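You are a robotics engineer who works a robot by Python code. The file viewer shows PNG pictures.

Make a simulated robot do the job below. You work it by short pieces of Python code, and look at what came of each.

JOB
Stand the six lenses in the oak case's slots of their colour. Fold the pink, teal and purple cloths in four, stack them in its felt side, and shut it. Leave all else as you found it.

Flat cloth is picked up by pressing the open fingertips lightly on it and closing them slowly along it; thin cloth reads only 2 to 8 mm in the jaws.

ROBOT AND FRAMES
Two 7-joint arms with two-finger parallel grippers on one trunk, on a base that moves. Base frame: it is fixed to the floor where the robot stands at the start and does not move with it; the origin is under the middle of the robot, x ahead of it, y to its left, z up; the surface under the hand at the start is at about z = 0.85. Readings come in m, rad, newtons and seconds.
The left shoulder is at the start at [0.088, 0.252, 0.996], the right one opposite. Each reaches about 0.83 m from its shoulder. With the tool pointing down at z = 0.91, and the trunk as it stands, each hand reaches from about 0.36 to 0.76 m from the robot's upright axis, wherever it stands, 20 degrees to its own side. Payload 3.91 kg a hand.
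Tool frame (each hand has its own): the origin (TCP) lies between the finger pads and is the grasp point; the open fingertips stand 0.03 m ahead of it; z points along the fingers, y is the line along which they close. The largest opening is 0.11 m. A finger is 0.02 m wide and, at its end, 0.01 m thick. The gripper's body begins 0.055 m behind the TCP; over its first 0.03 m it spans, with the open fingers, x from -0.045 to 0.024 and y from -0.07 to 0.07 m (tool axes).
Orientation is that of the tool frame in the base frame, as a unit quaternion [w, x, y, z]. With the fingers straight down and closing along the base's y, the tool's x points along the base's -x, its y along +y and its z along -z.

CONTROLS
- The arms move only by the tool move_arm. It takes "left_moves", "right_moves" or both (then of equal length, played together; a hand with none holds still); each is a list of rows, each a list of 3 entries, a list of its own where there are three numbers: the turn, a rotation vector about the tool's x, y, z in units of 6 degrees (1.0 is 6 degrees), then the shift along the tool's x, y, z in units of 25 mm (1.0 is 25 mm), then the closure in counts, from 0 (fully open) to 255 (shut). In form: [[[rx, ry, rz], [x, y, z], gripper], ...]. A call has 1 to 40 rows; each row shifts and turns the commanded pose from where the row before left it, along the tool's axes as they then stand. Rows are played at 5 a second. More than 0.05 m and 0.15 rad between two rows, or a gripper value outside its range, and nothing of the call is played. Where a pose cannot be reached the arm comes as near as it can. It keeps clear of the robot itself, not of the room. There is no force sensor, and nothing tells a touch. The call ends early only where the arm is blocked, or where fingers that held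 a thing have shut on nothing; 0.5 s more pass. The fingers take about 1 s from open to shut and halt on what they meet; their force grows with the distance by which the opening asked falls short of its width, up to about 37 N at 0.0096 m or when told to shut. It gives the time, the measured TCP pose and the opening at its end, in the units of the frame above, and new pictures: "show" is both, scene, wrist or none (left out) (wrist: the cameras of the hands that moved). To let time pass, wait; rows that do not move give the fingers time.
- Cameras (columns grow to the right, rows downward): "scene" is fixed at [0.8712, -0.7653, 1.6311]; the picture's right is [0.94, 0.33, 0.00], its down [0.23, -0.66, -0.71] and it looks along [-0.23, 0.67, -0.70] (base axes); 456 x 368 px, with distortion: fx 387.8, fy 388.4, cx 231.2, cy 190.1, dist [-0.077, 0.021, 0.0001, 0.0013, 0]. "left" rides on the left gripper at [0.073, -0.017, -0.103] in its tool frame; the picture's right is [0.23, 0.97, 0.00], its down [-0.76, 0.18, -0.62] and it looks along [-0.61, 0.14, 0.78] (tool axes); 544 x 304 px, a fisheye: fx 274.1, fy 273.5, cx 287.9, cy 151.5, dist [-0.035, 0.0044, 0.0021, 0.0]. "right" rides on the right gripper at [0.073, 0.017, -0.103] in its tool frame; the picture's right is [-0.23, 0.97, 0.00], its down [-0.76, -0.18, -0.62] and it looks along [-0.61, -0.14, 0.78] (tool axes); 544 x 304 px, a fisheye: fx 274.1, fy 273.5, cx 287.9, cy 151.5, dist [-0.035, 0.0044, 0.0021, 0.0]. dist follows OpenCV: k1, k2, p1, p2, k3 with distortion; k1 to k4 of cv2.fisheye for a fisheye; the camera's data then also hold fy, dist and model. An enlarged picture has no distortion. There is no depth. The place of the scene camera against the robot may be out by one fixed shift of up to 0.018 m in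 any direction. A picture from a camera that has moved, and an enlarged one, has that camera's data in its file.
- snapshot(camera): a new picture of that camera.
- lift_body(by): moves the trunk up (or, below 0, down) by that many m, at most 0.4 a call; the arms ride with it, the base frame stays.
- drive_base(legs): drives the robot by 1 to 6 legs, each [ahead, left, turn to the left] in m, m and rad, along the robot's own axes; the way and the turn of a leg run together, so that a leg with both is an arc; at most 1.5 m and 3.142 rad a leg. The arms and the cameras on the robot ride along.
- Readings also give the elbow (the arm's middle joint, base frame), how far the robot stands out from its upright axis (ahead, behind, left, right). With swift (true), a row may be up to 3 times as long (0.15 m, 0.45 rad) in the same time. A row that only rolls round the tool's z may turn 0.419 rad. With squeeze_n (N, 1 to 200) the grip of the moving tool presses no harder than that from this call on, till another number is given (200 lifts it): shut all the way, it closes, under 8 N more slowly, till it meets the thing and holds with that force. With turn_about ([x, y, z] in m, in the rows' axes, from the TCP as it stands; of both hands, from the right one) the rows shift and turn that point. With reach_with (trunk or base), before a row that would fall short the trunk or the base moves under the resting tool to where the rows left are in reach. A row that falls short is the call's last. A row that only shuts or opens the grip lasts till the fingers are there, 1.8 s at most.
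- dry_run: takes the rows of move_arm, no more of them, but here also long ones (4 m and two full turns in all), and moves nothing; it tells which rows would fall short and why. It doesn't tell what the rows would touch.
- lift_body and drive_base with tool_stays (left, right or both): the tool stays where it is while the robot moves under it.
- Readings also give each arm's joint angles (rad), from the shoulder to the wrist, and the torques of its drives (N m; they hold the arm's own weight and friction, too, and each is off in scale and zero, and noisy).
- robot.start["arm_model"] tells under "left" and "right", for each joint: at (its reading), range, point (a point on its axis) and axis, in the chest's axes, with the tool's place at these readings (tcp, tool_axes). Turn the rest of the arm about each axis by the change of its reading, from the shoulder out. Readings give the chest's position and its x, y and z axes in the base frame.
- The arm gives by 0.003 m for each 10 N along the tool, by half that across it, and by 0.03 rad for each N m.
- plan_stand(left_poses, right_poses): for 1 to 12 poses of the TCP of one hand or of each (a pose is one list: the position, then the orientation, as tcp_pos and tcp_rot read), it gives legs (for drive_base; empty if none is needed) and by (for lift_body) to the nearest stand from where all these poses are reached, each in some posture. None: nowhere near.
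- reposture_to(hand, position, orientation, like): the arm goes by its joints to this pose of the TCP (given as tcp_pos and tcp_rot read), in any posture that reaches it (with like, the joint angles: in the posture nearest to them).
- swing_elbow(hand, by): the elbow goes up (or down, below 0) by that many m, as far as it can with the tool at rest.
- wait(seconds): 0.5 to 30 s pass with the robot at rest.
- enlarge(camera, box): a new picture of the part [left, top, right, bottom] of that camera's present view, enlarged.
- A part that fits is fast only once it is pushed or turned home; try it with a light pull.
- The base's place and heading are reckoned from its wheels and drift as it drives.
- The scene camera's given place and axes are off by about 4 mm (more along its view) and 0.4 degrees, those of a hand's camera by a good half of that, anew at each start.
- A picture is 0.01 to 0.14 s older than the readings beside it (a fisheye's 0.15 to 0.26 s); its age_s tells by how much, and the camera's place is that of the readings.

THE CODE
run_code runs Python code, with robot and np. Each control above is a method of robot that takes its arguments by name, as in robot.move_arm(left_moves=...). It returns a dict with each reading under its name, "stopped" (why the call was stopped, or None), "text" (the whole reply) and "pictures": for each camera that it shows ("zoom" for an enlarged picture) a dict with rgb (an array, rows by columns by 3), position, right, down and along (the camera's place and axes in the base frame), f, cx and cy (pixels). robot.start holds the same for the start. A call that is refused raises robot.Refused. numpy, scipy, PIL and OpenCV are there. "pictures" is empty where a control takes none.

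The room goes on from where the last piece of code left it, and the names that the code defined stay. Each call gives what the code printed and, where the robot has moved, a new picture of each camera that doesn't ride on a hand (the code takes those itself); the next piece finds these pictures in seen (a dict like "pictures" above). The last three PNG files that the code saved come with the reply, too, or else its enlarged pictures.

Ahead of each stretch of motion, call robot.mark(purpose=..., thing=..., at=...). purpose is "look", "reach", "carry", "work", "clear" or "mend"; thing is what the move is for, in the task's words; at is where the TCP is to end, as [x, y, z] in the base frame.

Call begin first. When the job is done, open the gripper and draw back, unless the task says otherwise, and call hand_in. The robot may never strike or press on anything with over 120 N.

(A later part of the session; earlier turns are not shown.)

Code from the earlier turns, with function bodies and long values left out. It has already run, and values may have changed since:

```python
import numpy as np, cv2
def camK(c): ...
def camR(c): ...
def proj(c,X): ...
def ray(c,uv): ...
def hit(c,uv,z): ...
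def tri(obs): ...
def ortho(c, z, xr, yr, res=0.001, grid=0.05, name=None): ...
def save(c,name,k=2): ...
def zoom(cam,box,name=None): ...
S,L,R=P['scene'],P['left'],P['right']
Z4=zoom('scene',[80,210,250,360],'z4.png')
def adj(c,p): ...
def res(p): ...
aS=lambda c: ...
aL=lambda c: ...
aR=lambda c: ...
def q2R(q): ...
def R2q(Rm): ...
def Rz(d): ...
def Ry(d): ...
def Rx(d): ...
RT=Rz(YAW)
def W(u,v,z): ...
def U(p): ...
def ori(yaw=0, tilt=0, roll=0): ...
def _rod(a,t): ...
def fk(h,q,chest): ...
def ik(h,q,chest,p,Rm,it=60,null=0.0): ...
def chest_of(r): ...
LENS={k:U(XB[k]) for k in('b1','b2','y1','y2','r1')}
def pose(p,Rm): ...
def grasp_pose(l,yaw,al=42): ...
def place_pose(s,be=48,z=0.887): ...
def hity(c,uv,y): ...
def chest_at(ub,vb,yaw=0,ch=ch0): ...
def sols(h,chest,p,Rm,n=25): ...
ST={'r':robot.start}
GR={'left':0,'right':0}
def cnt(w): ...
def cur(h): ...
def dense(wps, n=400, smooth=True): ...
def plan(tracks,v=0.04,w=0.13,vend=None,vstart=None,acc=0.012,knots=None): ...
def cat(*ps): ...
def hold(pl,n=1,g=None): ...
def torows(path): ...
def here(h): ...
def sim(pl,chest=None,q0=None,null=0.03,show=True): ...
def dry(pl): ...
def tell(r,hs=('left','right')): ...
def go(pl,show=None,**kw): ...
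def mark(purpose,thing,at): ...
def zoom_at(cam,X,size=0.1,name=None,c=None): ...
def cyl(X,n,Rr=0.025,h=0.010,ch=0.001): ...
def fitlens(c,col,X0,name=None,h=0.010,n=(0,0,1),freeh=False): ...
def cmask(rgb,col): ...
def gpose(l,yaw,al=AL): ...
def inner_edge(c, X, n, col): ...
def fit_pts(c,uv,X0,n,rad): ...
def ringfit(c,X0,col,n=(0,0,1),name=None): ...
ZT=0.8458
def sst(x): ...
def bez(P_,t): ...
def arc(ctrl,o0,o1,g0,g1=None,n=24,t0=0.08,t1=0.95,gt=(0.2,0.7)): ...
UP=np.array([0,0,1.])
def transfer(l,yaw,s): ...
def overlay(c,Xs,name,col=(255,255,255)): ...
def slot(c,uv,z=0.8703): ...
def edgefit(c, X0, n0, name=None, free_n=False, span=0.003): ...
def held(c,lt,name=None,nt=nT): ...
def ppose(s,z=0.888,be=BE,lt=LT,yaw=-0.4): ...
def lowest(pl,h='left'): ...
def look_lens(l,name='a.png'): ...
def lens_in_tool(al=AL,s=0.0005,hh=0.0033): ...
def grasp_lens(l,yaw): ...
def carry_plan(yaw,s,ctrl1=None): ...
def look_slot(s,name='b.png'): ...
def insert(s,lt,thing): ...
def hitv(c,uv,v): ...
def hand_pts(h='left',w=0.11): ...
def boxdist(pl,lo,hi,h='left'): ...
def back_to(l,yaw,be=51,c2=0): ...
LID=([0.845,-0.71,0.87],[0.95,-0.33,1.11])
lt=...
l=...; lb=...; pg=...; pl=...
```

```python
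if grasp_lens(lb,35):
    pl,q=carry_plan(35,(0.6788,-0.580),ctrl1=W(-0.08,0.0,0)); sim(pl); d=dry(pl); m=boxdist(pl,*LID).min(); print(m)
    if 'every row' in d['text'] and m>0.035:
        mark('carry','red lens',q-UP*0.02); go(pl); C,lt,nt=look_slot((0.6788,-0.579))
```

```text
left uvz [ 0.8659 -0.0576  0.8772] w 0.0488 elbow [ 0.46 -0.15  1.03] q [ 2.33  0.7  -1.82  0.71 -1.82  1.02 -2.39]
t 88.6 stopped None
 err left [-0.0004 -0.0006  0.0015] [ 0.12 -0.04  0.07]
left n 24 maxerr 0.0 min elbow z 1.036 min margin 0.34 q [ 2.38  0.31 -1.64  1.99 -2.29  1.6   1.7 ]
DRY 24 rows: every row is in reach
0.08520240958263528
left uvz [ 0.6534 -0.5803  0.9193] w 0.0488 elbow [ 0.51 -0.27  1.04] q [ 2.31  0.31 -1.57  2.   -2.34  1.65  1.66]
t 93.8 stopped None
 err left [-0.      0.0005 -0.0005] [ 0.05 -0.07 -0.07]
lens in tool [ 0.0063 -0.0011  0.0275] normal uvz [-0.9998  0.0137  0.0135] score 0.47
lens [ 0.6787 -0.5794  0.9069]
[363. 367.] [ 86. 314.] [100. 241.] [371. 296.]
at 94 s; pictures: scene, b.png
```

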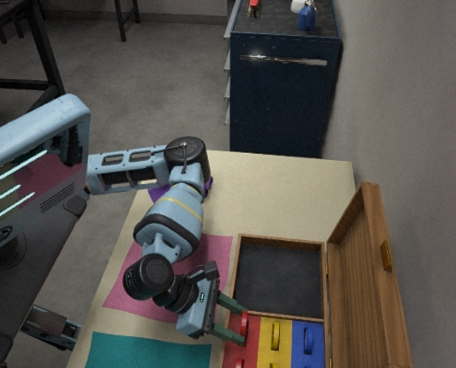

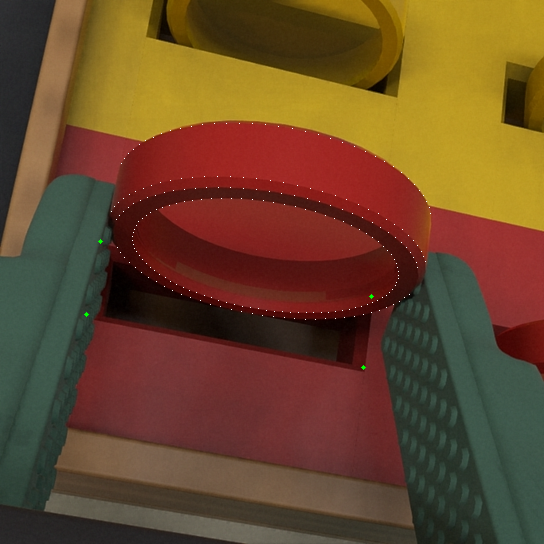

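```python
ok=insert((0.6784,-0.5802),lt,'red lens')
D1=zoom('right',[440,60,544,190],'a.png')
D2=zoom('right',[360,0,544,100],'b.png')
```

```text
left uvz [ 0.6535 -0.5815  0.9012] w 0.0488 elbow [ 0.51 -0.27  1.03] q [ 2.3   0.31 -1.61  2.   -2.37  1.63  1.68]
t 94.9 stopped None
 err left [ 0.0005 -0.0004  0.0003] [ 0.01 -0.17 -0.22]
left uvz [ 0.6535 -0.5817  0.9011] w 0.0568 elbow [ 0.51 -0.27  1.03] q [ 2.3   0.31 -1.61  2.   -2.37  1.63  1.68]
t 95.4 stopped None
 err left [-0.     -0.0002 -0.0001] [0. 0. 0.]
placed [ 0.681  -0.5807  0.8728] [-0.9988  0.0061 -0.0487] 0.387
at 95 s; pictures: scene, c.png, a.png, b.png
```

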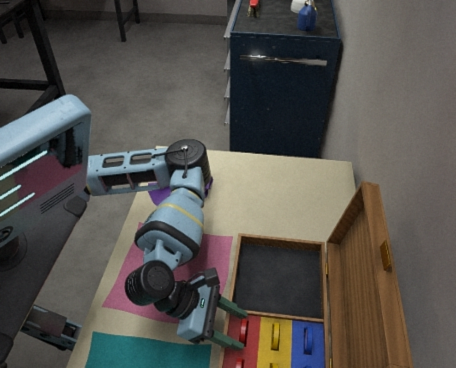

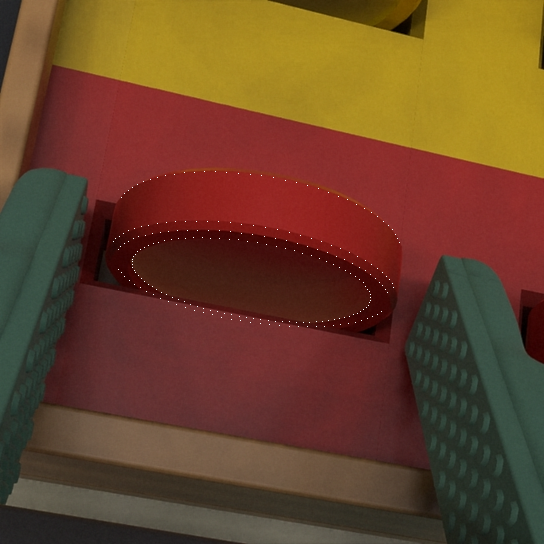

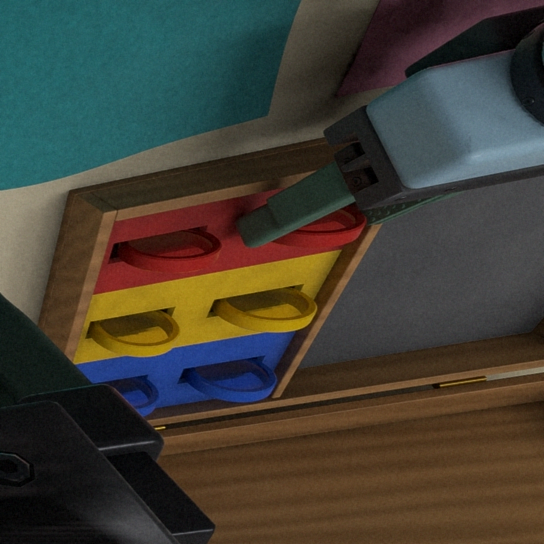

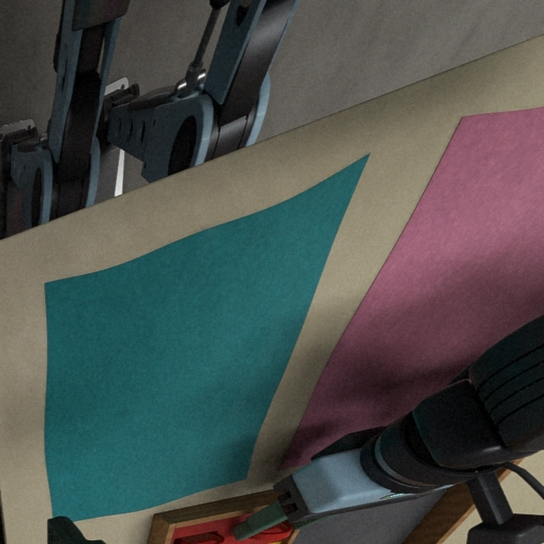

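```python
def clothmask(rgb,col):
    f=cv2.GaussianBlur(rgb,(3,3),0).astype(float); r,g,b=f[...,0],f[...,1],f[...,2]; s=r+g+b+10
    if col=='pink': return ((r-g)/s>0.09)&((b-g)/s>0.01)&(r>b)
    if col=='teal': return ((g-r)/s>0.1)&((b-r)/s>0.1)&(np.abs(g-b)/s<0.1)
    if col=='purple': return ((b-g)/s>0.11)&((r-g)/s>0.02)&(b>r)
def outline(c,col,z=None):
    m=cv2.morphologyEx(clothmask(c['rgb'],col).astype('u1'),cv2.MORPH_OPEN,np.ones((3,3)))
    cs,_=cv2.findContours(m,cv2.RETR_EXTERNAL,cv2.CHAIN_APPROX_NONE); k=max(cs,key=cv2.contourArea)[:,0]
    return U(hit(c,k,z or ZT+0.001))[:,:2]
def corners(o):
    return {n:o[np.argmax(o@np.array(d))] for n,d in(('NL',(-1,1)),('FL',(1,1)),('FR',(1,-1)),('NR',(-1,-1)))}
o=outline(aS(Z4),'pink'); print(corners(o))
for u in(0.44,0.47,0.5,0.53,0.56):
    k=o[np.abs(o[:,0]-u)<0.003]; print(u,k[:,1].max().round(4),k[:,1].min().round(4))
o=outline(aR(D2),'teal'); print('teal',corners(o))
ch=chest_of(ST['r'])
for h,v,yws in(('left',-0.32,(90,-90)),('right',-0.535,(90,-90))):
    for yw in yws:
        print(h,yw)
        for q,el,mg in sols(h,ch,W(0.495,v,0.877),ori(yw),n=20): print('  ',q.round(2),el.round(2),round(mg,2))
print(ST['r']['right_joint angles'])
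```

```text
{'NL': array([ 0.3784, -0.3021]), 'FL': array([ 0.6262, -0.3158]), 'FR': array([ 0.6172, -0.5618]), 'NR': array([ 0.3696, -0.549 ])}
0.44 -0.3064 -0.5546
0.47 -0.3078 -0.5593
0.5 -0.3098 -0.5629
0.53 -0.3137 -0.5639
0.56 -0.3167 -0.5624
teal {'NL': array([ 0.3717, -0.6116]), 'FL': array([ 0.6195, -0.606 ]), 'FR': array([ 0.6183, -0.8494]), 'NR': array([ 0.381 , -0.8576])}
left 90
   [ 2.58  1.15 -1.76  2.31  1.79 -1.59  2.73] [ 0.34 -0.05  1.06] 0.2
   [ 0.04  2.18  0.66  2.31 -1.2   1.24 -0.52] [ 0.32 -0.08  1.16] 0.2
   [-0.46  2.    1.26  2.31 -1.33  1.54 -0.42] [ 0.34 -0.05  1.07] 0.2
   [ 0.23  2.39  0.39  2.31  2.09 -1.    2.49] [ 0.31 -0.12  1.22] 0.17
   [-0.74  1.98  1.58  2.31  1.77 -1.66  2.74] [ 0.35 -0.05  1.03] 0.2
left -90
   [ 2.3   1.15 -1.44  2.31  1.75 -1.71 -0.39] [ 0.35 -0.05  1.02] 0.2
   [ 0.05  2.18  0.65  2.31  1.95 -1.23 -0.52] [ 0.32 -0.08  1.16] 0.2
   [-0.02  2.14  0.74  2.31 -1.23  1.29  2.64] [ 0.33 -0.07  1.14] 0.2
   [ 1.85  1.07 -0.92  2.31 -1.46  1.93  2.79] [ 0.37 -0.06  0.96] 0.08
right 90
   [ 2.94 -0.07 -2.07  1.8  -0.83  1.01  3.  ] [ 0.44 -0.8   1.21] 0.0
   [ 2.22  0.06 -1.39  1.8  -1.5   1.74 -2.97] [ 0.52 -0.84  1.01] 0.03
   [ 2.16  0.04 -1.33  1.8   1.59 -1.81  0.17] [ 0.52 -0.83  0.99] 0.2
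right -90
   [ 2.17  0.05 -1.35  1.8   1.6  -1.79 -2.97] [ 0.52 -0.84  1.  ] 0.03
   [ 2.17  0.05 -1.35  1.8  -1.54  1.79  0.17] [ 0.52 -0.84  1.  ] 0.21
   [ 2.65  0.05 -1.8   1.8  -1.16  1.29  0.06] [ 0.49 -0.83  1.14] 0.32
   [ 2.94 -0.07 -2.07  1.8   2.31 -1.01  3.  ] [ 0.44 -0.8   1.21] 0.0
[0.606, 2.365, 0.401, 1.691, 2.417, -1.747, 0.379]
at 95 s; pictures: none, as the robot has not moved
```

```python
ZC=0.8765   # TCP height with upright fingertips on the table
def fold1_path(pL,pR,yawL,yawR,uend,g=255,z0=ZC):
    # lift, then lay down away from the robot; pL,pR pinch points (u,v)
    um=(pL[0]+pR[0])/2; hw=np.hypot(pL[0]-pR[0],pL[1]-pR[1])/2; vm=(pL[1]+pR[1])/2
    prof=[(uend-0.118,0.112),(uend-0.100,0.095),(uend-0.068,0.066),(uend-0.035,0.036),(uend-0.012,0.015),(uend,0.007)]
    tr={}
    for h,p,yw,sg in(('left',pL,yawL,1),('right',pR,yawR,-1)):
        w=[(W(p[0],p[1],z0),ori(yw),g),(W(p[0]+(prof[0][0]-um)*0.4,p[1],z0+0.06),ori(yw),g)]
        w+=[(W(u,vm+sg*hw,ZC+z),ori(yw),g) for u,z in prof]; tr[h]=w
    return tr
tr=fold1_path((0.4986,-0.331),(0.491,-0.543),88,88,0.575); pl=plan(tr,v=0.02)
for ql in([2.55,1.1,-1.8,2.3,-1.35,1.55,-0.4],):
    q0={}
    for h,q in(('left',ql),('right',[2.6,0.05,-1.75,1.8,1.9,-1.35,0.1])):
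        q0[h],e,el,mg=ik(h,q,ch,*tr[h][0][:2],null=0.05); print(h,q0[h].round(2),e,U(el))
    sim(pl,ch,q0)
p1,R1=cur('left'); p2=p1+UP*0.022-RT[:,0]*0.008; hov=W(0.4986,-0.331,ZC+0.05)
w=arc([p2,p2+UP*0.10-RT[:,0]*0.04,hov+UP*0.08,hov],(-0.4,51,-180),(-92,0,-180),GR['left'],cnt(0.06),t0=0.08,t1=0.95)
plL=plan({'left':[here('left')]+w},w=0.145); sim(plL); dry(plL); print(np.allclose(ori(-92,0,-180),ori(88)))
```

```text
left [ 2.55  1.11 -1.73  2.3  -1.35  1.59 -0.42] 5.489924452729788e-06 [ 0.3564 -0.0571  1.0556]
right [ 2.57  0.09 -1.72  1.84  1.91 -1.37  0.14] 1.4033772041038227e-05 [ 0.4954 -0.8472  1.1186]
left n 15 maxerr 0.0 min elbow z 1.035 min margin 0.18 q [ 2.36  0.99 -1.54  2.01 -1.42  1.68 -0.56]
right n 15 maxerr 0.0 min elbow z 1.072 min margin 0.35 q [ 2.41  0.08 -1.61  1.55  1.79 -1.55 -0.08]
left n 17 maxerr 0.0 min elbow z 1.036 min margin 0.21 q [ 2.4   1.09 -1.39  2.25 -1.27  1.79 -0.39]
DRY 17 rows: every row is in reach
True
at 95 s; pictures: scene
```

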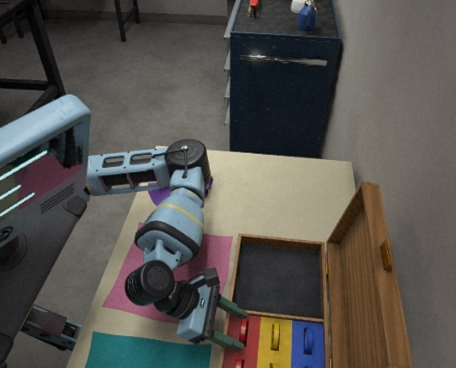

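```python
pr,Rr=cur('right'); print(U(pr)); hovR=W(0.491,-0.543,ZC+0.05)
wr=arc([pr,pr+W(0.05,0.15,0),hovR+UP*0.12,hovR],(-0.6,0,0),(88,0,0),0,cnt(0.06),t0=0.0,t1=0.95); wr[0]=here('right')
plR=plan({'right':wr},w=0.145); sim(plR); dry(plR)
```

```text
[ 0.4981 -0.9831  1.1294]
right n 16 maxerr 0.1945 min elbow z 1.106 min margin 0.0 q [-0.58  2.57  1.57  1.95  1.92 -1.48  0.22]
DRY 16 rows: right hand would fall short: row 9, 10, 11, 12, 13, 14 (row 9: joint 2 at its end (1 is at the shoulder); short by 0.038 m and 0.122 rad; the last pose is in reach with the trunk moved by 0.15 m; with reach_with the robot looks for a place from which the rows are in reach)
at 95 s; pictures: scene
```

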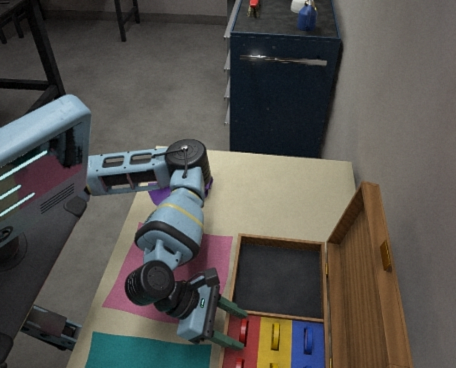

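```python
qa=np.array(ST['r']['right_joint angles'])
for z in(0.09,0.15):
    qb,e,el,mg=ik('right',[2.6,0.05,-1.7,1.8,1.9,-1.4,0.1],ch,W(0.491,-0.543,ZC+z),ori(88)); print(qb.round(2),e,U(el))
    for t in np.linspace(0,1,9):
        x,Rc,P_,A_=fk('right',qa+(qb-qa)*t,ch); print('  ',U(x).round(2),'elbow',U(P_[3]).round(2),'wrist',U(P_[5]).round(2))
```

```text
[ 2.66  0.1  -1.56  1.74  2.04 -1.55  0.09] 9.573361075597616e-05 [ 0.4814 -0.8515  1.1503]
   [ 0.5  -0.98  1.13] elbow [ 0.21 -1.07  1.25] wrist [ 0.5  -0.98  1.32]
   [ 0.48 -1.06  1.09] elbow [ 0.17 -1.13  1.17] wrist [ 0.46 -1.1   1.28]
   [ 0.49 -1.08  1.03] elbow [ 0.17 -1.17  1.08] wrist [ 0.46 -1.17  1.2 ]
   [ 0.52 -1.04  0.98] elbow [ 0.22 -1.18  1.  ] wrist [ 0.5  -1.16  1.12]
   [ 0.57 -0.95  0.96] elbow [ 0.3  -1.15  0.95] wrist [ 0.57 -1.09  1.09]
   [ 0.59 -0.83  0.97] elbow [ 0.39 -1.1   0.96] wrist [ 0.62 -0.96  1.1 ]
   [ 0.57 -0.7   0.99] elbow [ 0.46 -1.03  1.  ] wrist [ 0.62 -0.81  1.14]
   [ 0.53 -0.6   0.99] elbow [ 0.49 -0.95  1.07] wrist [ 0.57 -0.66  1.17]
   [ 0.49 -0.54  0.97] elbow [ 0.48 -0.85  1.15] wrist [ 0.49 -0.54  1.16]
[ 2.72  0.09 -1.47  1.63  2.1  -1.67  0.05] 9.017110157263514e-06 [ 0.4709 -0.8474  1.1697]
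   [ 0.5  -0.98  1.13] elbow [ 0.21 -1.07  1.25] wrist [ 0.5  -0.98  1.32]
   [ 0.47 -1.06  1.1 ] elbow [ 0.17 -1.13  1.17] wrist [ 0.45 -1.11  1.28]
   [ 0.48 -1.08  1.05] elbow [ 0.17 -1.17  1.08] wrist [ 0.45 -1.17  1.21]
   [ 0.52 -1.05  1.  ] elbow [ 0.22 -1.18  1.  ] wrist [ 0.49 -1.17  1.14]
   [ 0.57 -0.96  0.99] elbow [ 0.3  -1.15  0.96] wrist [ 0.57 -1.11  1.11]
   [ 0.59 -0.84  1.01] elbow [ 0.39 -1.1   0.96] wrist [ 0.62 -0.98  1.13]
   [ 0.58 -0.72  1.03] elbow [ 0.46 -1.03  1.01] wrist [ 0.63 -0.83  1.18]
   [ 0.54 -0.61  1.04] elbow [ 0.49 -0.94  1.09] wrist [ 0.58 -0.68  1.22]
   [ 0.49 -0.54  1.03] elbow [ 0.47 -0.85  1.17] wrist [ 0.49 -0.54  1.22]
at 95 s; pictures: none, as the robot has not moved
```

```python
E1=zoom('right',[100,0,360,130],'a.png')
E2=zoom('right',[20,140,160,270],'b.png')
print(E1['f'],E2['f'])
for z in(0.80,0.85,0.9):
    print(z,U(hit(aR(R),[(80,120),(0,217),(53,263),(110,182),(73,175),(108,205)],z)).round(3).tolist())
```

```text
420.2 415.4
0.8 [[0.28, -0.973, 0.8], [0.315, -2.331, 0.8], [0.777, -2.297, 0.8], [0.464, -1.051, 0.8], [0.387, -1.178, 0.8], [0.53, -1.152, 0.8]]
0.85 [[0.276, -0.91, 0.85], [0.308, -2.111, 0.85], [0.716, -2.081, 0.85], [0.439, -0.979, 0.85], [0.371, -1.091, 0.85], [0.498, -1.068, 0.85]]
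0.9 [[0.273, -0.847, 0.9], [0.301, -1.892, 0.9], [0.656, -1.866, 0.9], [0.415, -0.907, 0.9], [0.356, -1.004, 0.9], [0.466, -0.985, 0.9]]
at 95 s; pictures: a.png, b.png
```

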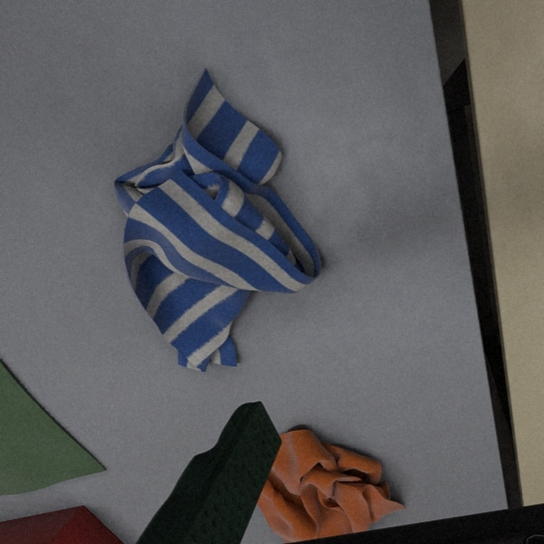

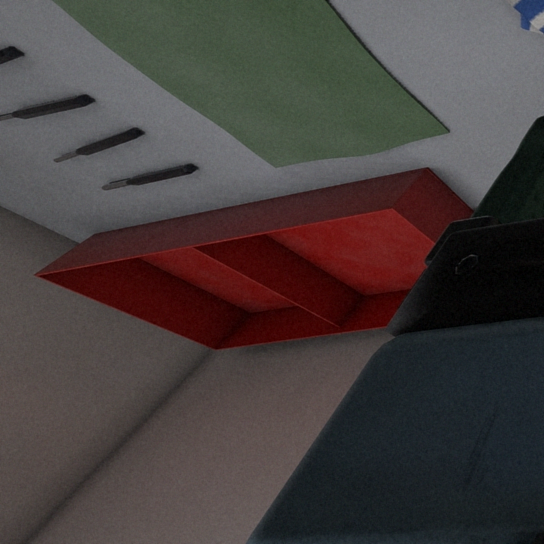

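```python
X,e=tri([(aR(R),(95,247.5)),(E2,(449,132))]); print(U(X),e)
X,e=tri([(aR(R),(72,175)),(E1,(206,68))]); print(U(X),e)
for z in(0.75,0.8,0.85): print(z,U(hit(E1,[(430,0),(507,508)],z))[:,1],U(hit(aR(R),[(80,120),(135,188)],z))[:,1])
```

```text
[ 0.6562 -1.4121  0.8426] [0.002, 0.002]
[ 0.3662 -1.0927  0.8529] [0.0032, 0.0032]
0.75 [-0.9361 -0.9404] [-1.0355 -1.0489]
0.8 [-0.9391 -0.9429] [-0.9726 -0.9846]
0.85 [-0.9421 -0.9455] [-0.9097 -0.9203]
at 95 s; pictures: none, as the robot has not moved
```

```python
p1,R1=cur('left'); mark('clear','red lens',p1+UP*0.1)
r=robot.lift_body(by=0.1); ST['r']=r; tell(r); print(r['chest position'],r['chest axes'],r['trunk travel left (down, up)'])
ch=chest_of(r)
for h in('left','right'): print(U(fk(h,r[h+'_joint angles'],ch)[2][1]))
qa=np.array(r['right_joint angles'])
qb,e,el,mg=ik('right',[2.5,0.05,-1.7,1.8,1.9,-1.4,0.1],ch,W(0.491,-0.543,ZC+0.14),ori(88)); print(qb.round(2),e,U(el))
for t in np.linspace(0,1,9):
    x,Rc,P_,A_=fk('right',qa+(qb-qa)*t,ch); print('  ',U(x).round(2),'elbow',U(P_[3]).round(2),'wrist',U(P_[5]).round(2))
c=robot.snapshot(camera='left')['pictures']['left']; save(c,'a.png')
```

```text
left uvz [ 0.6529 -0.5812  1.0004] w 0.0568 elbow [ 0.5  -0.28  1.04] q [ 1.9   0.28 -1.3   1.95 -2.59  1.79  1.4 ]
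right uvz [ 0.4979 -0.983   1.2285] w 0.1099 elbow [ 0.22 -1.08  1.33] q [ 0.4   2.33  0.53  1.63  2.36 -1.8   0.42]
t 97.2 stopped None
[0.2657, -0.5512, 1.106] [[0.8506, 0.16, -0.5009], [-0.1848, 0.9828, 0.0001], [0.4922, 0.0925, 0.8655]] [-0.36, 0.155]
[ 0.1727 -0.3408  1.096 ]
[ 0.167  -0.8448  1.096 ]
[ 2.52  0.1  -1.66  1.75  1.98 -1.45  0.07] 1.4966614836628108e-05 [ 0.4729 -0.8502  1.2303]
   [ 0.5  -0.98  1.23] elbow [ 0.22 -1.08  1.33] wrist [ 0.5  -0.98  1.42]
   [ 0.47 -1.07  1.19] elbow [ 0.17 -1.14  1.26] wrist [ 0.46 -1.11  1.37]
   [ 0.48 -1.09  1.12] elbow [ 0.17 -1.17  1.17] wrist [ 0.45 -1.18  1.28]
   [ 0.52 -1.05  1.06] elbow [ 0.21 -1.18  1.09] wrist [ 0.49 -1.17  1.2 ]
   [ 0.56 -0.95  1.03] elbow [ 0.28 -1.15  1.04] wrist [ 0.56 -1.09  1.16]
   [ 0.59 -0.82  1.03] elbow [ 0.37 -1.1   1.04] wrist [ 0.61 -0.96  1.16]
   [ 0.57 -0.69  1.05] elbow [ 0.45 -1.03  1.08] wrist [ 0.62 -0.8   1.2 ]
   [ 0.53 -0.59  1.05] elbow [ 0.48 -0.94  1.15] wrist [ 0.57 -0.65  1.22]
   [ 0.49 -0.54  1.02] elbow [ 0.47 -0.85  1.23] wrist [ 0.49 -0.54  1.21]
at 97 s; pictures: scene, a.png
```

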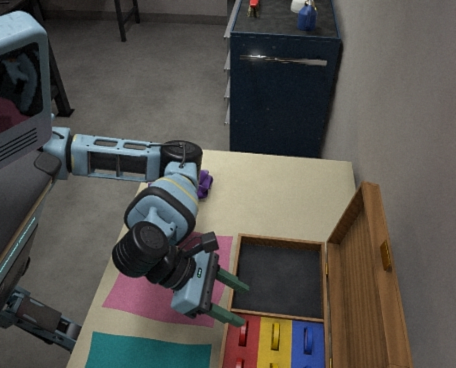

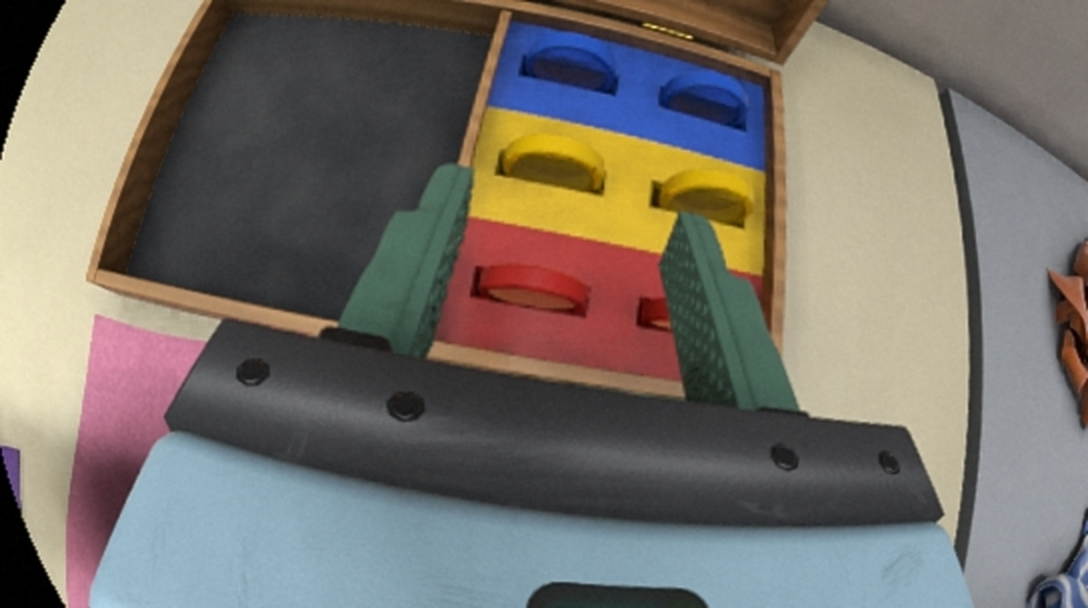

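```python
CL0=c
p1,R1=cur('left'); hov=W(0.4986,-0.331,ZC+0.05)
w=arc([p1,p1+W(-0.05,0.08,0.01),hov+UP*0.07,hov],(-0.4,51,-180),(-92,0,-180),GR['left'],cnt(0.06),t0=0.0,t1=0.95); w[0]=here('left')
plL=plan({'left':w},w=0.145); sim(plL); d=dry(plL)
if 'every row' in d['text']:
    mark('reach','pink cloth',W(0.4986,-0.331,ZC)); go(plL)
    tgt=W(0.491,-0.543,ZC+0.08)
    qb,e,el,mg=ik('right',[2.4,0.05,-1.7,1.8,1.9,-1.4,0.1],ch,tgt,ori(88))
    mark('reach','pink cloth',W(0.491,-0.543,ZC))
    r=robot.reposture_to(hand='right',position=[float(a) for a in tgt],orientation=R2q(ori(88)),like=[float(a) for a in qb]); ST['r']=r; tell(r)
    CL=robot.snapshot(camera='left')['pictures']['left']; save(CL,'a.png'); CR=robot.snapshot(camera='right')['pictures']['right']; save(CR,'b.png')
```

```text
left n 15 maxerr 0.0 min elbow z 0.986 min margin 0.23 q [ 1.83  1.07 -1.19  2.27 -1.58  1.76 -0.43]
DRY 15 rows: every row is in reach
left uvz [ 0.4974 -0.3321  0.9269] w 0.0598 elbow [ 0.36 -0.06  1.06] q [ 1.82  1.07 -1.18  2.27 -1.57  1.77 -0.42]
t 100.6 stopped None
 err left [-0.0012 -0.0011  0.0004] [-0.17  0.15  0.27]
left uvz [ 0.4974 -0.3324  0.9274] w 0.0598 elbow [ 0.36 -0.06  1.06] q [ 1.83  1.07 -1.19  2.27 -1.57  1.76 -0.41]
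right uvz [ 0.4908 -0.5432  0.9568] w 0.1099 elbow [ 0.49 -0.85  1.18] q [ 2.37  0.09 -1.68  1.8   1.81 -1.44  0.13]
t 106.7 stopped None
at 107 s; pictures: scene, a.png, b.png
```

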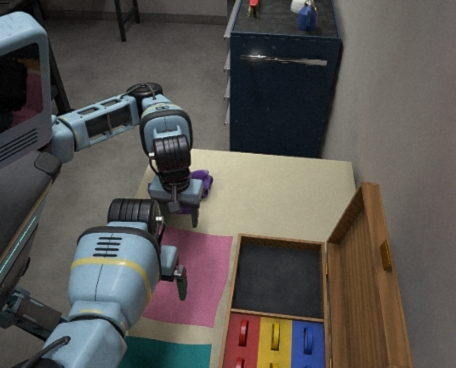

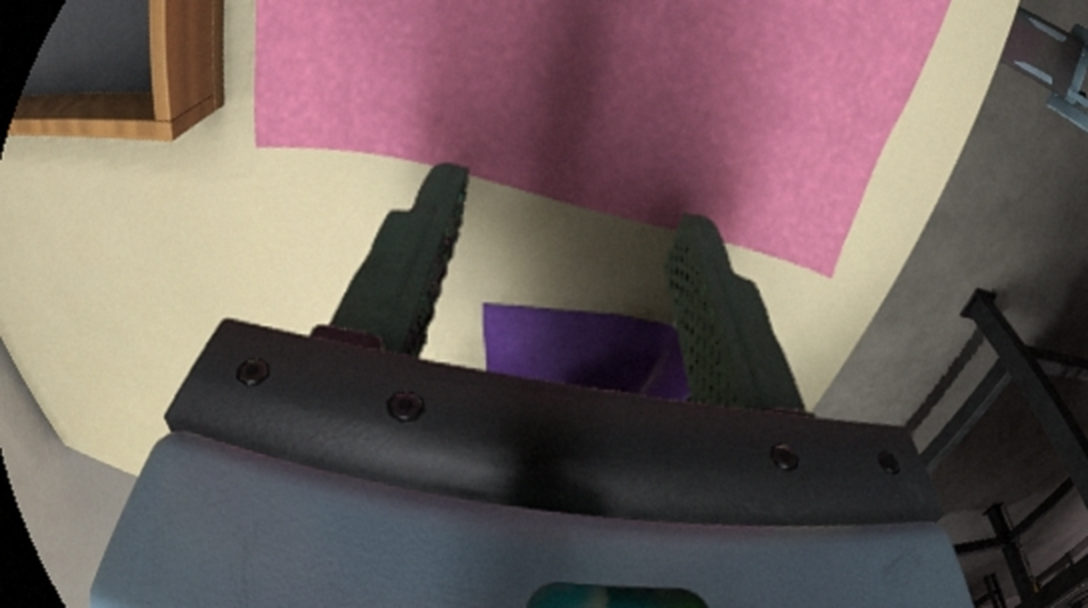

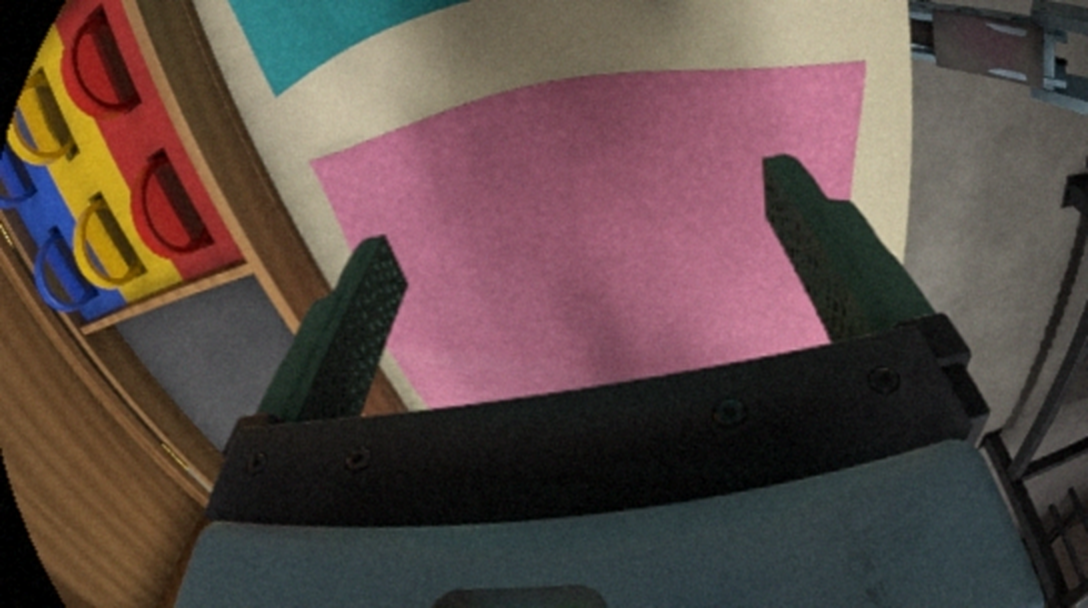

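```python
for z in(0.845,0.847,0.849):
    a=U(hit(CL,[(256/2-.25,147/2-.25),(832/2-.25,277/2-.25),(570/2,204/2)],z)); b=U(hit(CR,[(310/2-.25,160/2-.25),(865/2-.25,60/2-.25),(590/2,75/2)],z))
    print(z,a[:,:2].round(4).tolist(),np.linalg.norm(a[0]-a[1]).round(4),b[:,:2].round(4).tolist(),np.linalg.norm(b[0]-b[1]).round(4))
o=outline(aS(Z4),'pink'); k=corners(o); print(np.linalg.norm(k['NL']-k['FL']),np.linalg.norm(k['NR']-k['FR']))
print(ST['r']['left_joint torques'],ST['r']['right_joint torques'])
```

```text
0.845 [[0.6255, -0.3151], [0.3733, -0.2993], [0.4948, -0.3083]] 0.2527 [[0.6121, -0.564], [0.3622, -0.5475], [0.4804, -0.5609]] 0.2505
0.847 [[0.6242, -0.3161], [0.3748, -0.3005], [0.495, -0.3094]] 0.2499 [[0.6108, -0.5644], [0.3632, -0.5481], [0.4803, -0.5615]] 0.2481
0.849 [[0.623, -0.3171], [0.3763, -0.3016], [0.4952, -0.3104]] 0.2472 [[0.6095, -0.5649], [0.3642, -0.5488], [0.4802, -0.562]] 0.2458
0.24818280769998105 0.24792392205036715
[12.41, 1.77, 6.76, 2.08, 0.08, -0.06, 0.09] [17.1, 2.84, 7.74, -2.72, 0.0, -0.19, -0.08]
at 107 s; pictures: none, as the robot has not moved
```

```python
def press_force(h,r0,r1):
    # rough tip force from the change in the drives' torques
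    x,Rc,P_,A_=fk(h,r1[h+'_joint angles'],chest_of(r1)); J=np.cross(A_,x+Rc[:,2]*0.03-P_)
    dt=np.array(r1[h+'_joint torques'])-np.array(r0[h+'_joint torques']); return np.linalg.lstsq(J,-dt,rcond=None)[0].round(1)
pL,pR=(0.4995,-0.332),(0.487,-0.540); g=cnt(0.06); r0=ST['r']
tr={h:[here(h),(W(*p,0.893),ori(87),g),(W(*p,0.8755),ori(87),g)] for h,p in(('left',pL),('right',pR))}
r=go(plan(tr,v=[0.018,0.008],vend=0.003),show='wrist')
for h in tr: print(h,press_force(h,r0,r),r[h+'_joint torques'])
a=zoom('left',[190,50,390,170],'a.png'); b=zoom('right',[190,50,390,170],'b.png')
```

```text
left uvz [ 0.4991 -0.3318  0.879 ] w 0.0598 elbow [ 0.35 -0.06  1.04] q [ 1.73  1.08 -1.24  2.26 -1.7   1.68 -0.47]
right uvz [ 0.4866 -0.5398  0.8775] w 0.0593 elbow [ 0.5  -0.84  1.14] q [ 2.25  0.06 -1.8   1.81  1.67 -1.32  0.18]
t 108.8 stopped None
 err left [-0.0004  0.0002  0.0035] [-0.01  0.16 -0.19]
 err right [-0.0004  0.0002  0.002 ] [0.3  0.35 0.14]
left [ 1.5  1.3 10. ] [8.87, 1.36, 3.36, 2.49, 0.16, -0.12, 0.06]
right [ 1.9 -0.2  7. ] [14.51, 1.67, 5.66, -1.56, -0.2, -0.21, -0.11]
at 109 s; pictures: scene, a.png, b.png
```

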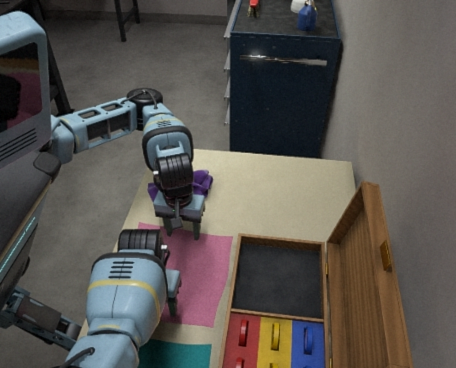

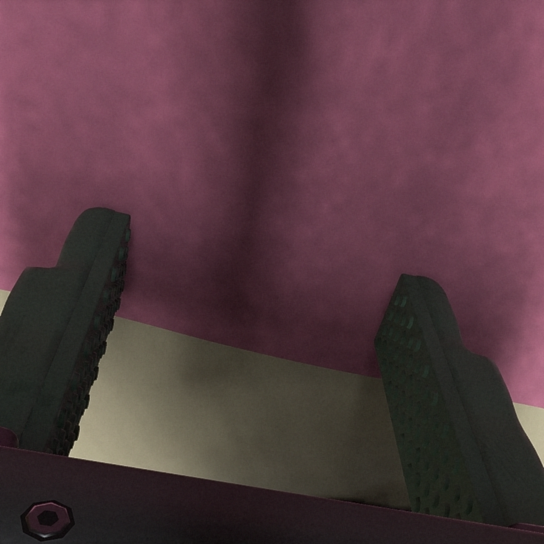

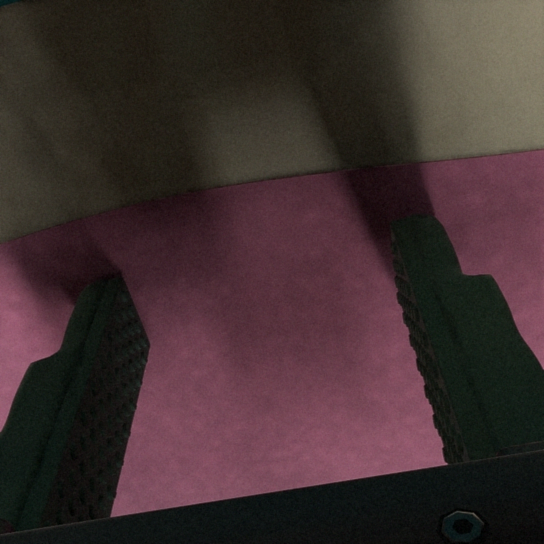

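```python
def close_rows(g0,n=8,dz=0.0):
    gs=np.round(np.linspace(g0,255,n+1)[1:]).astype(int)
    return [[[0,0,0],[0,0,dz/0.025 if i==0 else 0],int(x)] for i,x in enumerate(gs)]
mark('work','pink cloth',W(0.493,-0.436,ZC))
r=robot.move_arm(left_moves=close_rows(g,7,0.0005),right_moves=close_rows(g,7,0.001),squeeze_n=20,show='wrist'); ST['r']=r; GR.update(left=255,right=255); tell(r)
for h in tr: print(h,press_force(h,r0,r))
save(r['pictures']['left'],'a.png'); save(r['pictures']['right'],'b.png')
```

```text
left uvz [ 0.4989 -0.3323  0.8791] w 0.0069 elbow [ 0.35 -0.06  1.04] q [ 1.73  1.08 -1.24  2.26 -1.71  1.68 -0.46]
right uvz [ 0.4866 -0.5393  0.8775] w 0.0025 elbow [ 0.5  -0.84  1.14] q [ 2.25  0.06 -1.8   1.81  1.66 -1.32  0.19]
t 118.1 stopped None
left [ 2.6 -2.1  8.8]
right [2.1 2.9 4.9]
at 118 s; pictures: scene, a.png, b.png
```

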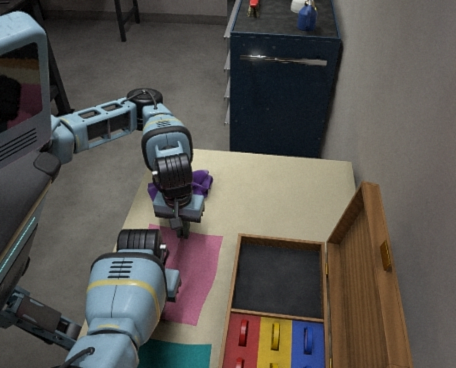

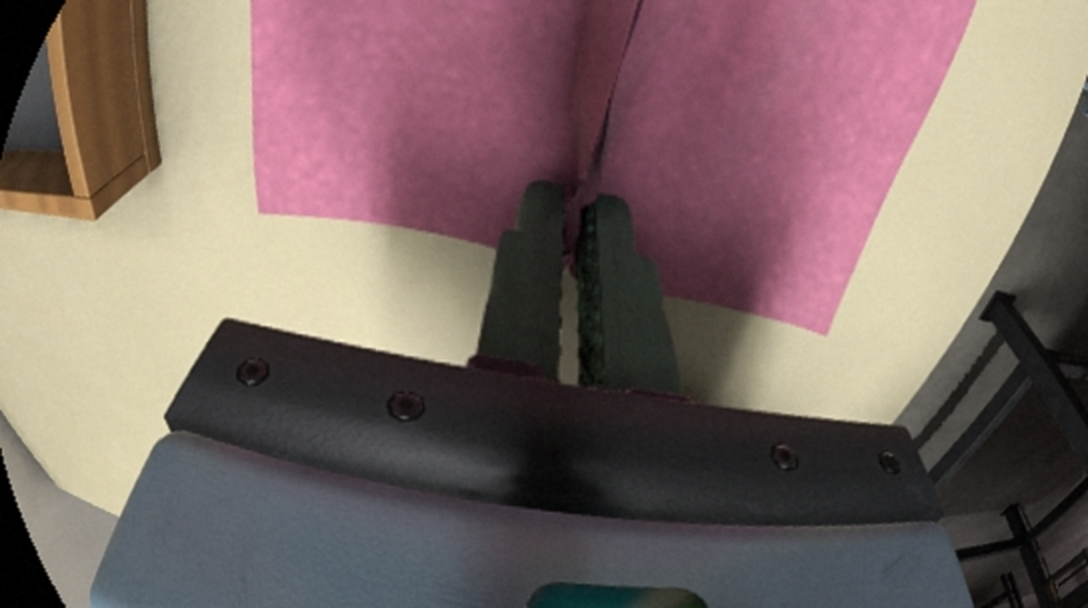

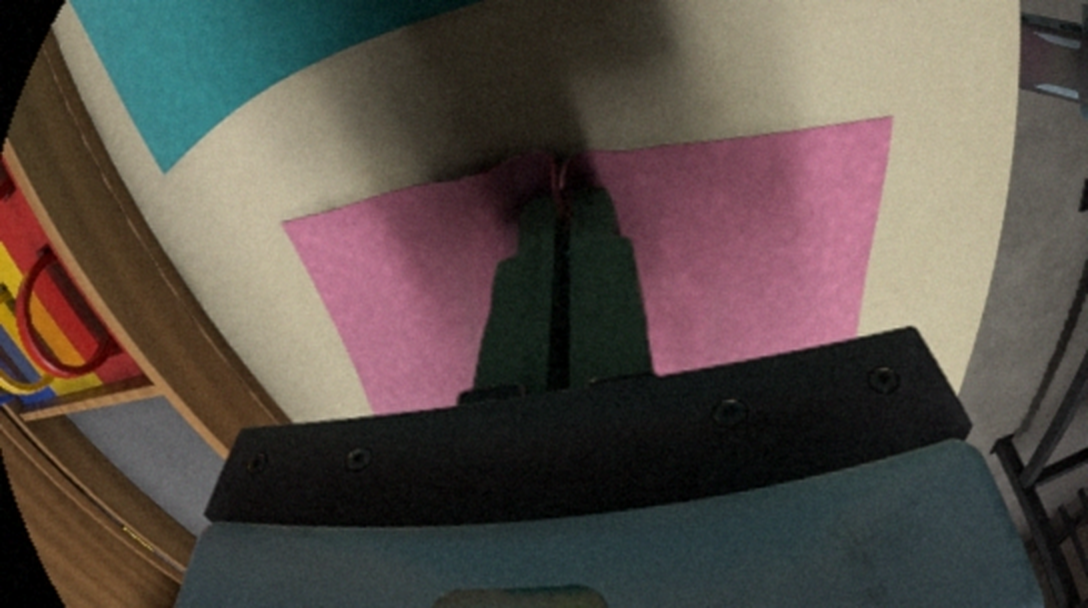

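```python
CL,CR=r['pictures']['left'],r['pictures']['right']
print(U(hit(CL,[(258/2,212/2),(827/2,336/2)],0.848)),U(hit(CR,[(283/2,222/2),(892/2,116/2)],0.847)))
a=zoom('left',[240,20,340,150],'a.png'); b=zoom('right',[235,55,325,135],'b.png')
```

```text
[[ 0.598  -0.3197  0.848 ]
 [ 0.4036 -0.3025  0.848 ]] [[ 0.574  -0.5653  0.847 ]
 [ 0.3906 -0.5502  0.847 ]]
at 118 s; pictures: a.png, b.png
```

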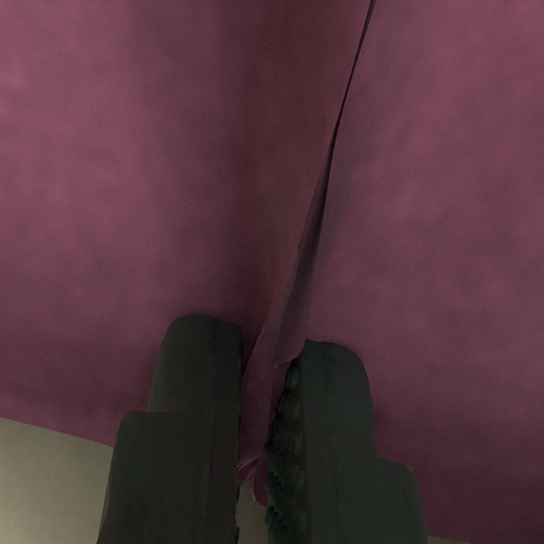

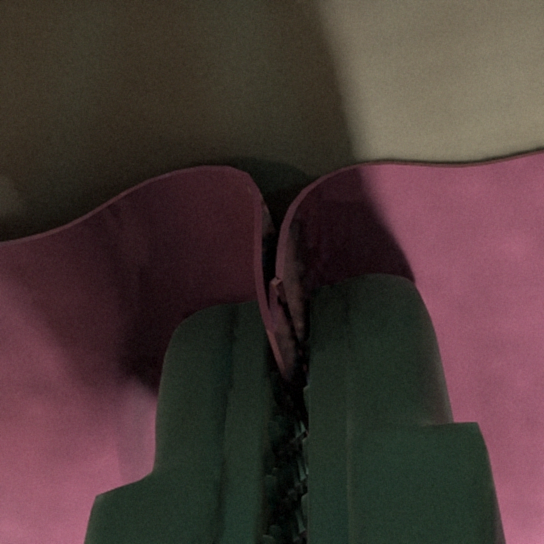

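```python
pL=U(cur('left')[0])[:2]; pR=U(cur('right')[0])[:2]
tr={h:[here(h),(W(p[0]-0.008,p[1],0.93),ori(87),255),(W(0.462,p[1]+sg*0.0002,ZC+0.118),ori(90),255)] for h,p,sg in(('left',pL,1),('right',pR,-1))}
pl=plan(tr,v=0.02); dry(pl)
r=go(pl,show='wrist'); save(r['pictures']['left'],'a.png'); save(r['pictures']['right'],'b.png')
c=zoom('scene',[100,150,260,330],'c.png')
```

```text
DRY 7 rows: every row is in reach
left uvz [ 0.4627 -0.3305  0.9907] w 0.0067 elbow [ 0.35 -0.06  1.09] q [ 1.96  1.1  -1.09  2.35 -1.35  1.86 -0.29]
right uvz [ 0.4626 -0.5392  0.9912] w 0.0025 elbow [ 0.48 -0.85  1.2 ] q [ 2.41  0.08 -1.6   1.84  1.88 -1.49  0.16]
t 120.1 stopped None
 err left [ 0.0007  0.0016 -0.0038] [-0.53  0.44  0.15]
 err right [ 0.0006  0.0003 -0.0033] [-0.34  0.13 -0.1 ]
at 121 s; pictures: scene, a.png, b.png, c.png
```

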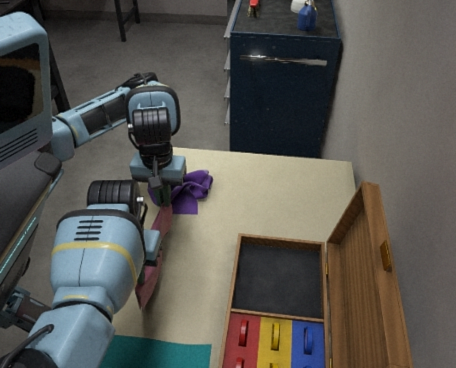

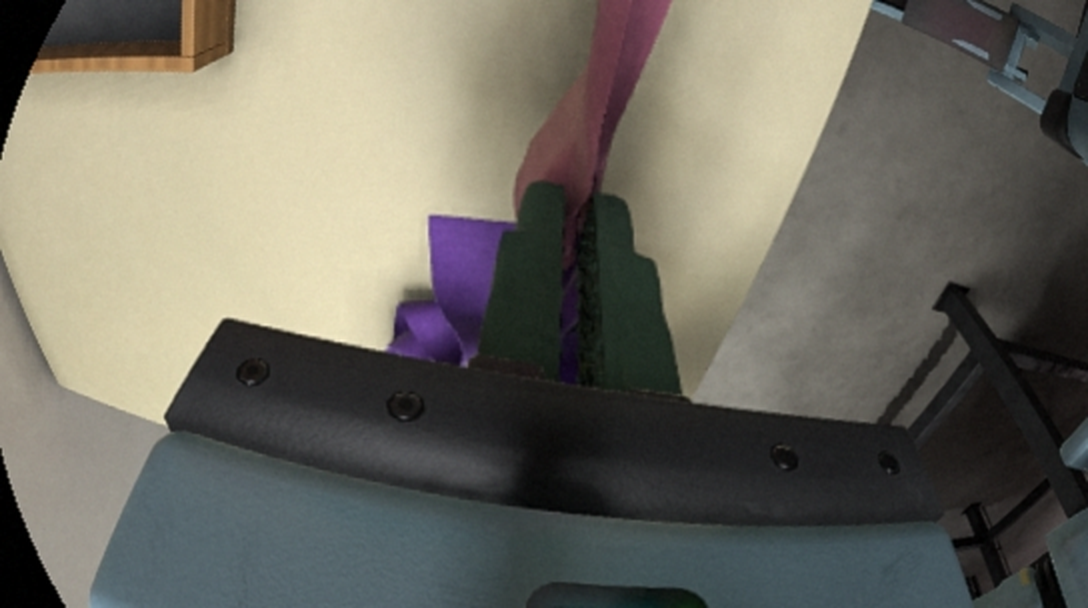

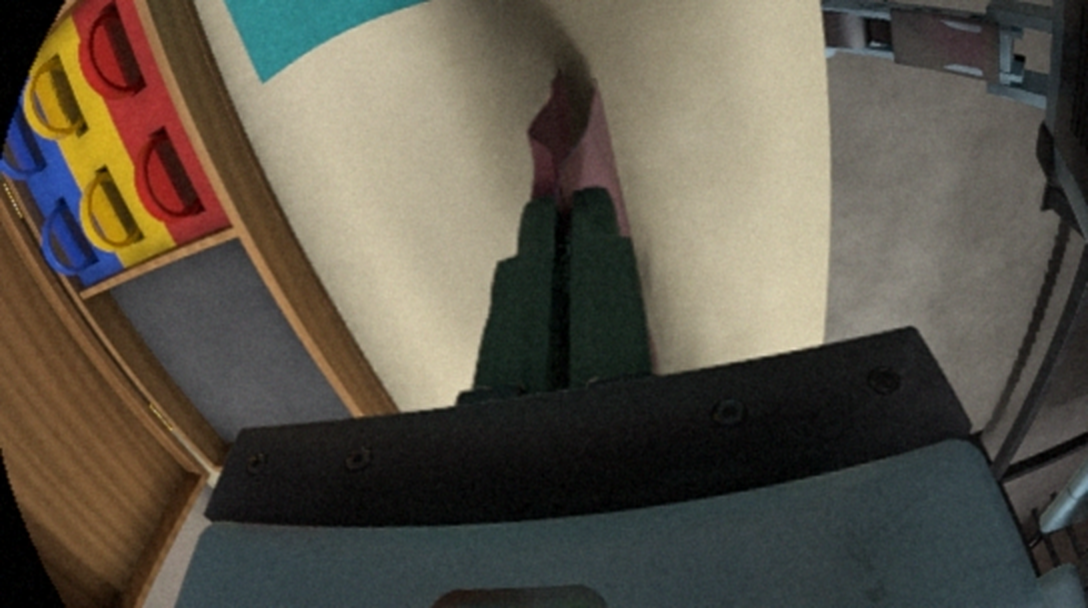

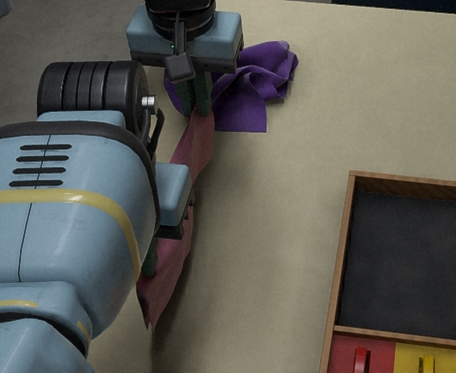

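```python
CMD={h:cur(h) for h in('left','right')}
def here(h): p,Rm=CMD[h]; return (p,Rm,GR[h])
def sync(*hs):
    for h in hs or('left','right'): CMD[h]=cur(h)
_go=go
def go(pl,show=None,**kw):
    r=_go(pl,show,**kw)
    for h in pl: CMD[h]=cur(h) if r['stopped'] else pl[h][-1][:2]
    return r
def lay_prof(uend): return [(uend-0.102,0.097),(uend-0.070,0.068),(uend-0.038,0.040),(uend-0.014,0.019),(uend,0.009)]
tr={h:[here(h)]+[(W(u,v,ZC+z),ori(90),255) for u,z in lay_prof(0.582)] for h,v in(('left',-0.331),('right',-0.5395))}
pl=plan(tr,v=0.016); dry(pl)
r=go(pl,show='wrist'); save(r['pictures']['left'],'a.png'); save(r['pictures']['right'],'b.png')
c=zoom('scene',[100,190,260,340],'c.png')
```

```text
DRY 11 rows: every row is in reach
left uvz [ 0.5826 -0.3314  0.8862] w 0.0067 elbow [ 0.39 -0.09  1.04] q [ 1.8   0.93 -1.26  1.95 -1.71  1.7  -0.58]
right uvz [ 0.5818 -0.5397  0.8853] w 0.0025 elbow [ 0.5  -0.83  1.13] q [ 2.21  0.04 -1.78  1.46  1.71 -1.39 -0.18]
t 124.0 stopped None
 err left [ 0.0006 -0.0004  0.0007] [ 0.18 -0.15 -0.02]
 err right [-0.0002 -0.0002 -0.0002] [-0.18  0.15 -0.18]
at 124 s; pictures: scene, a.png, b.png, c.png
```

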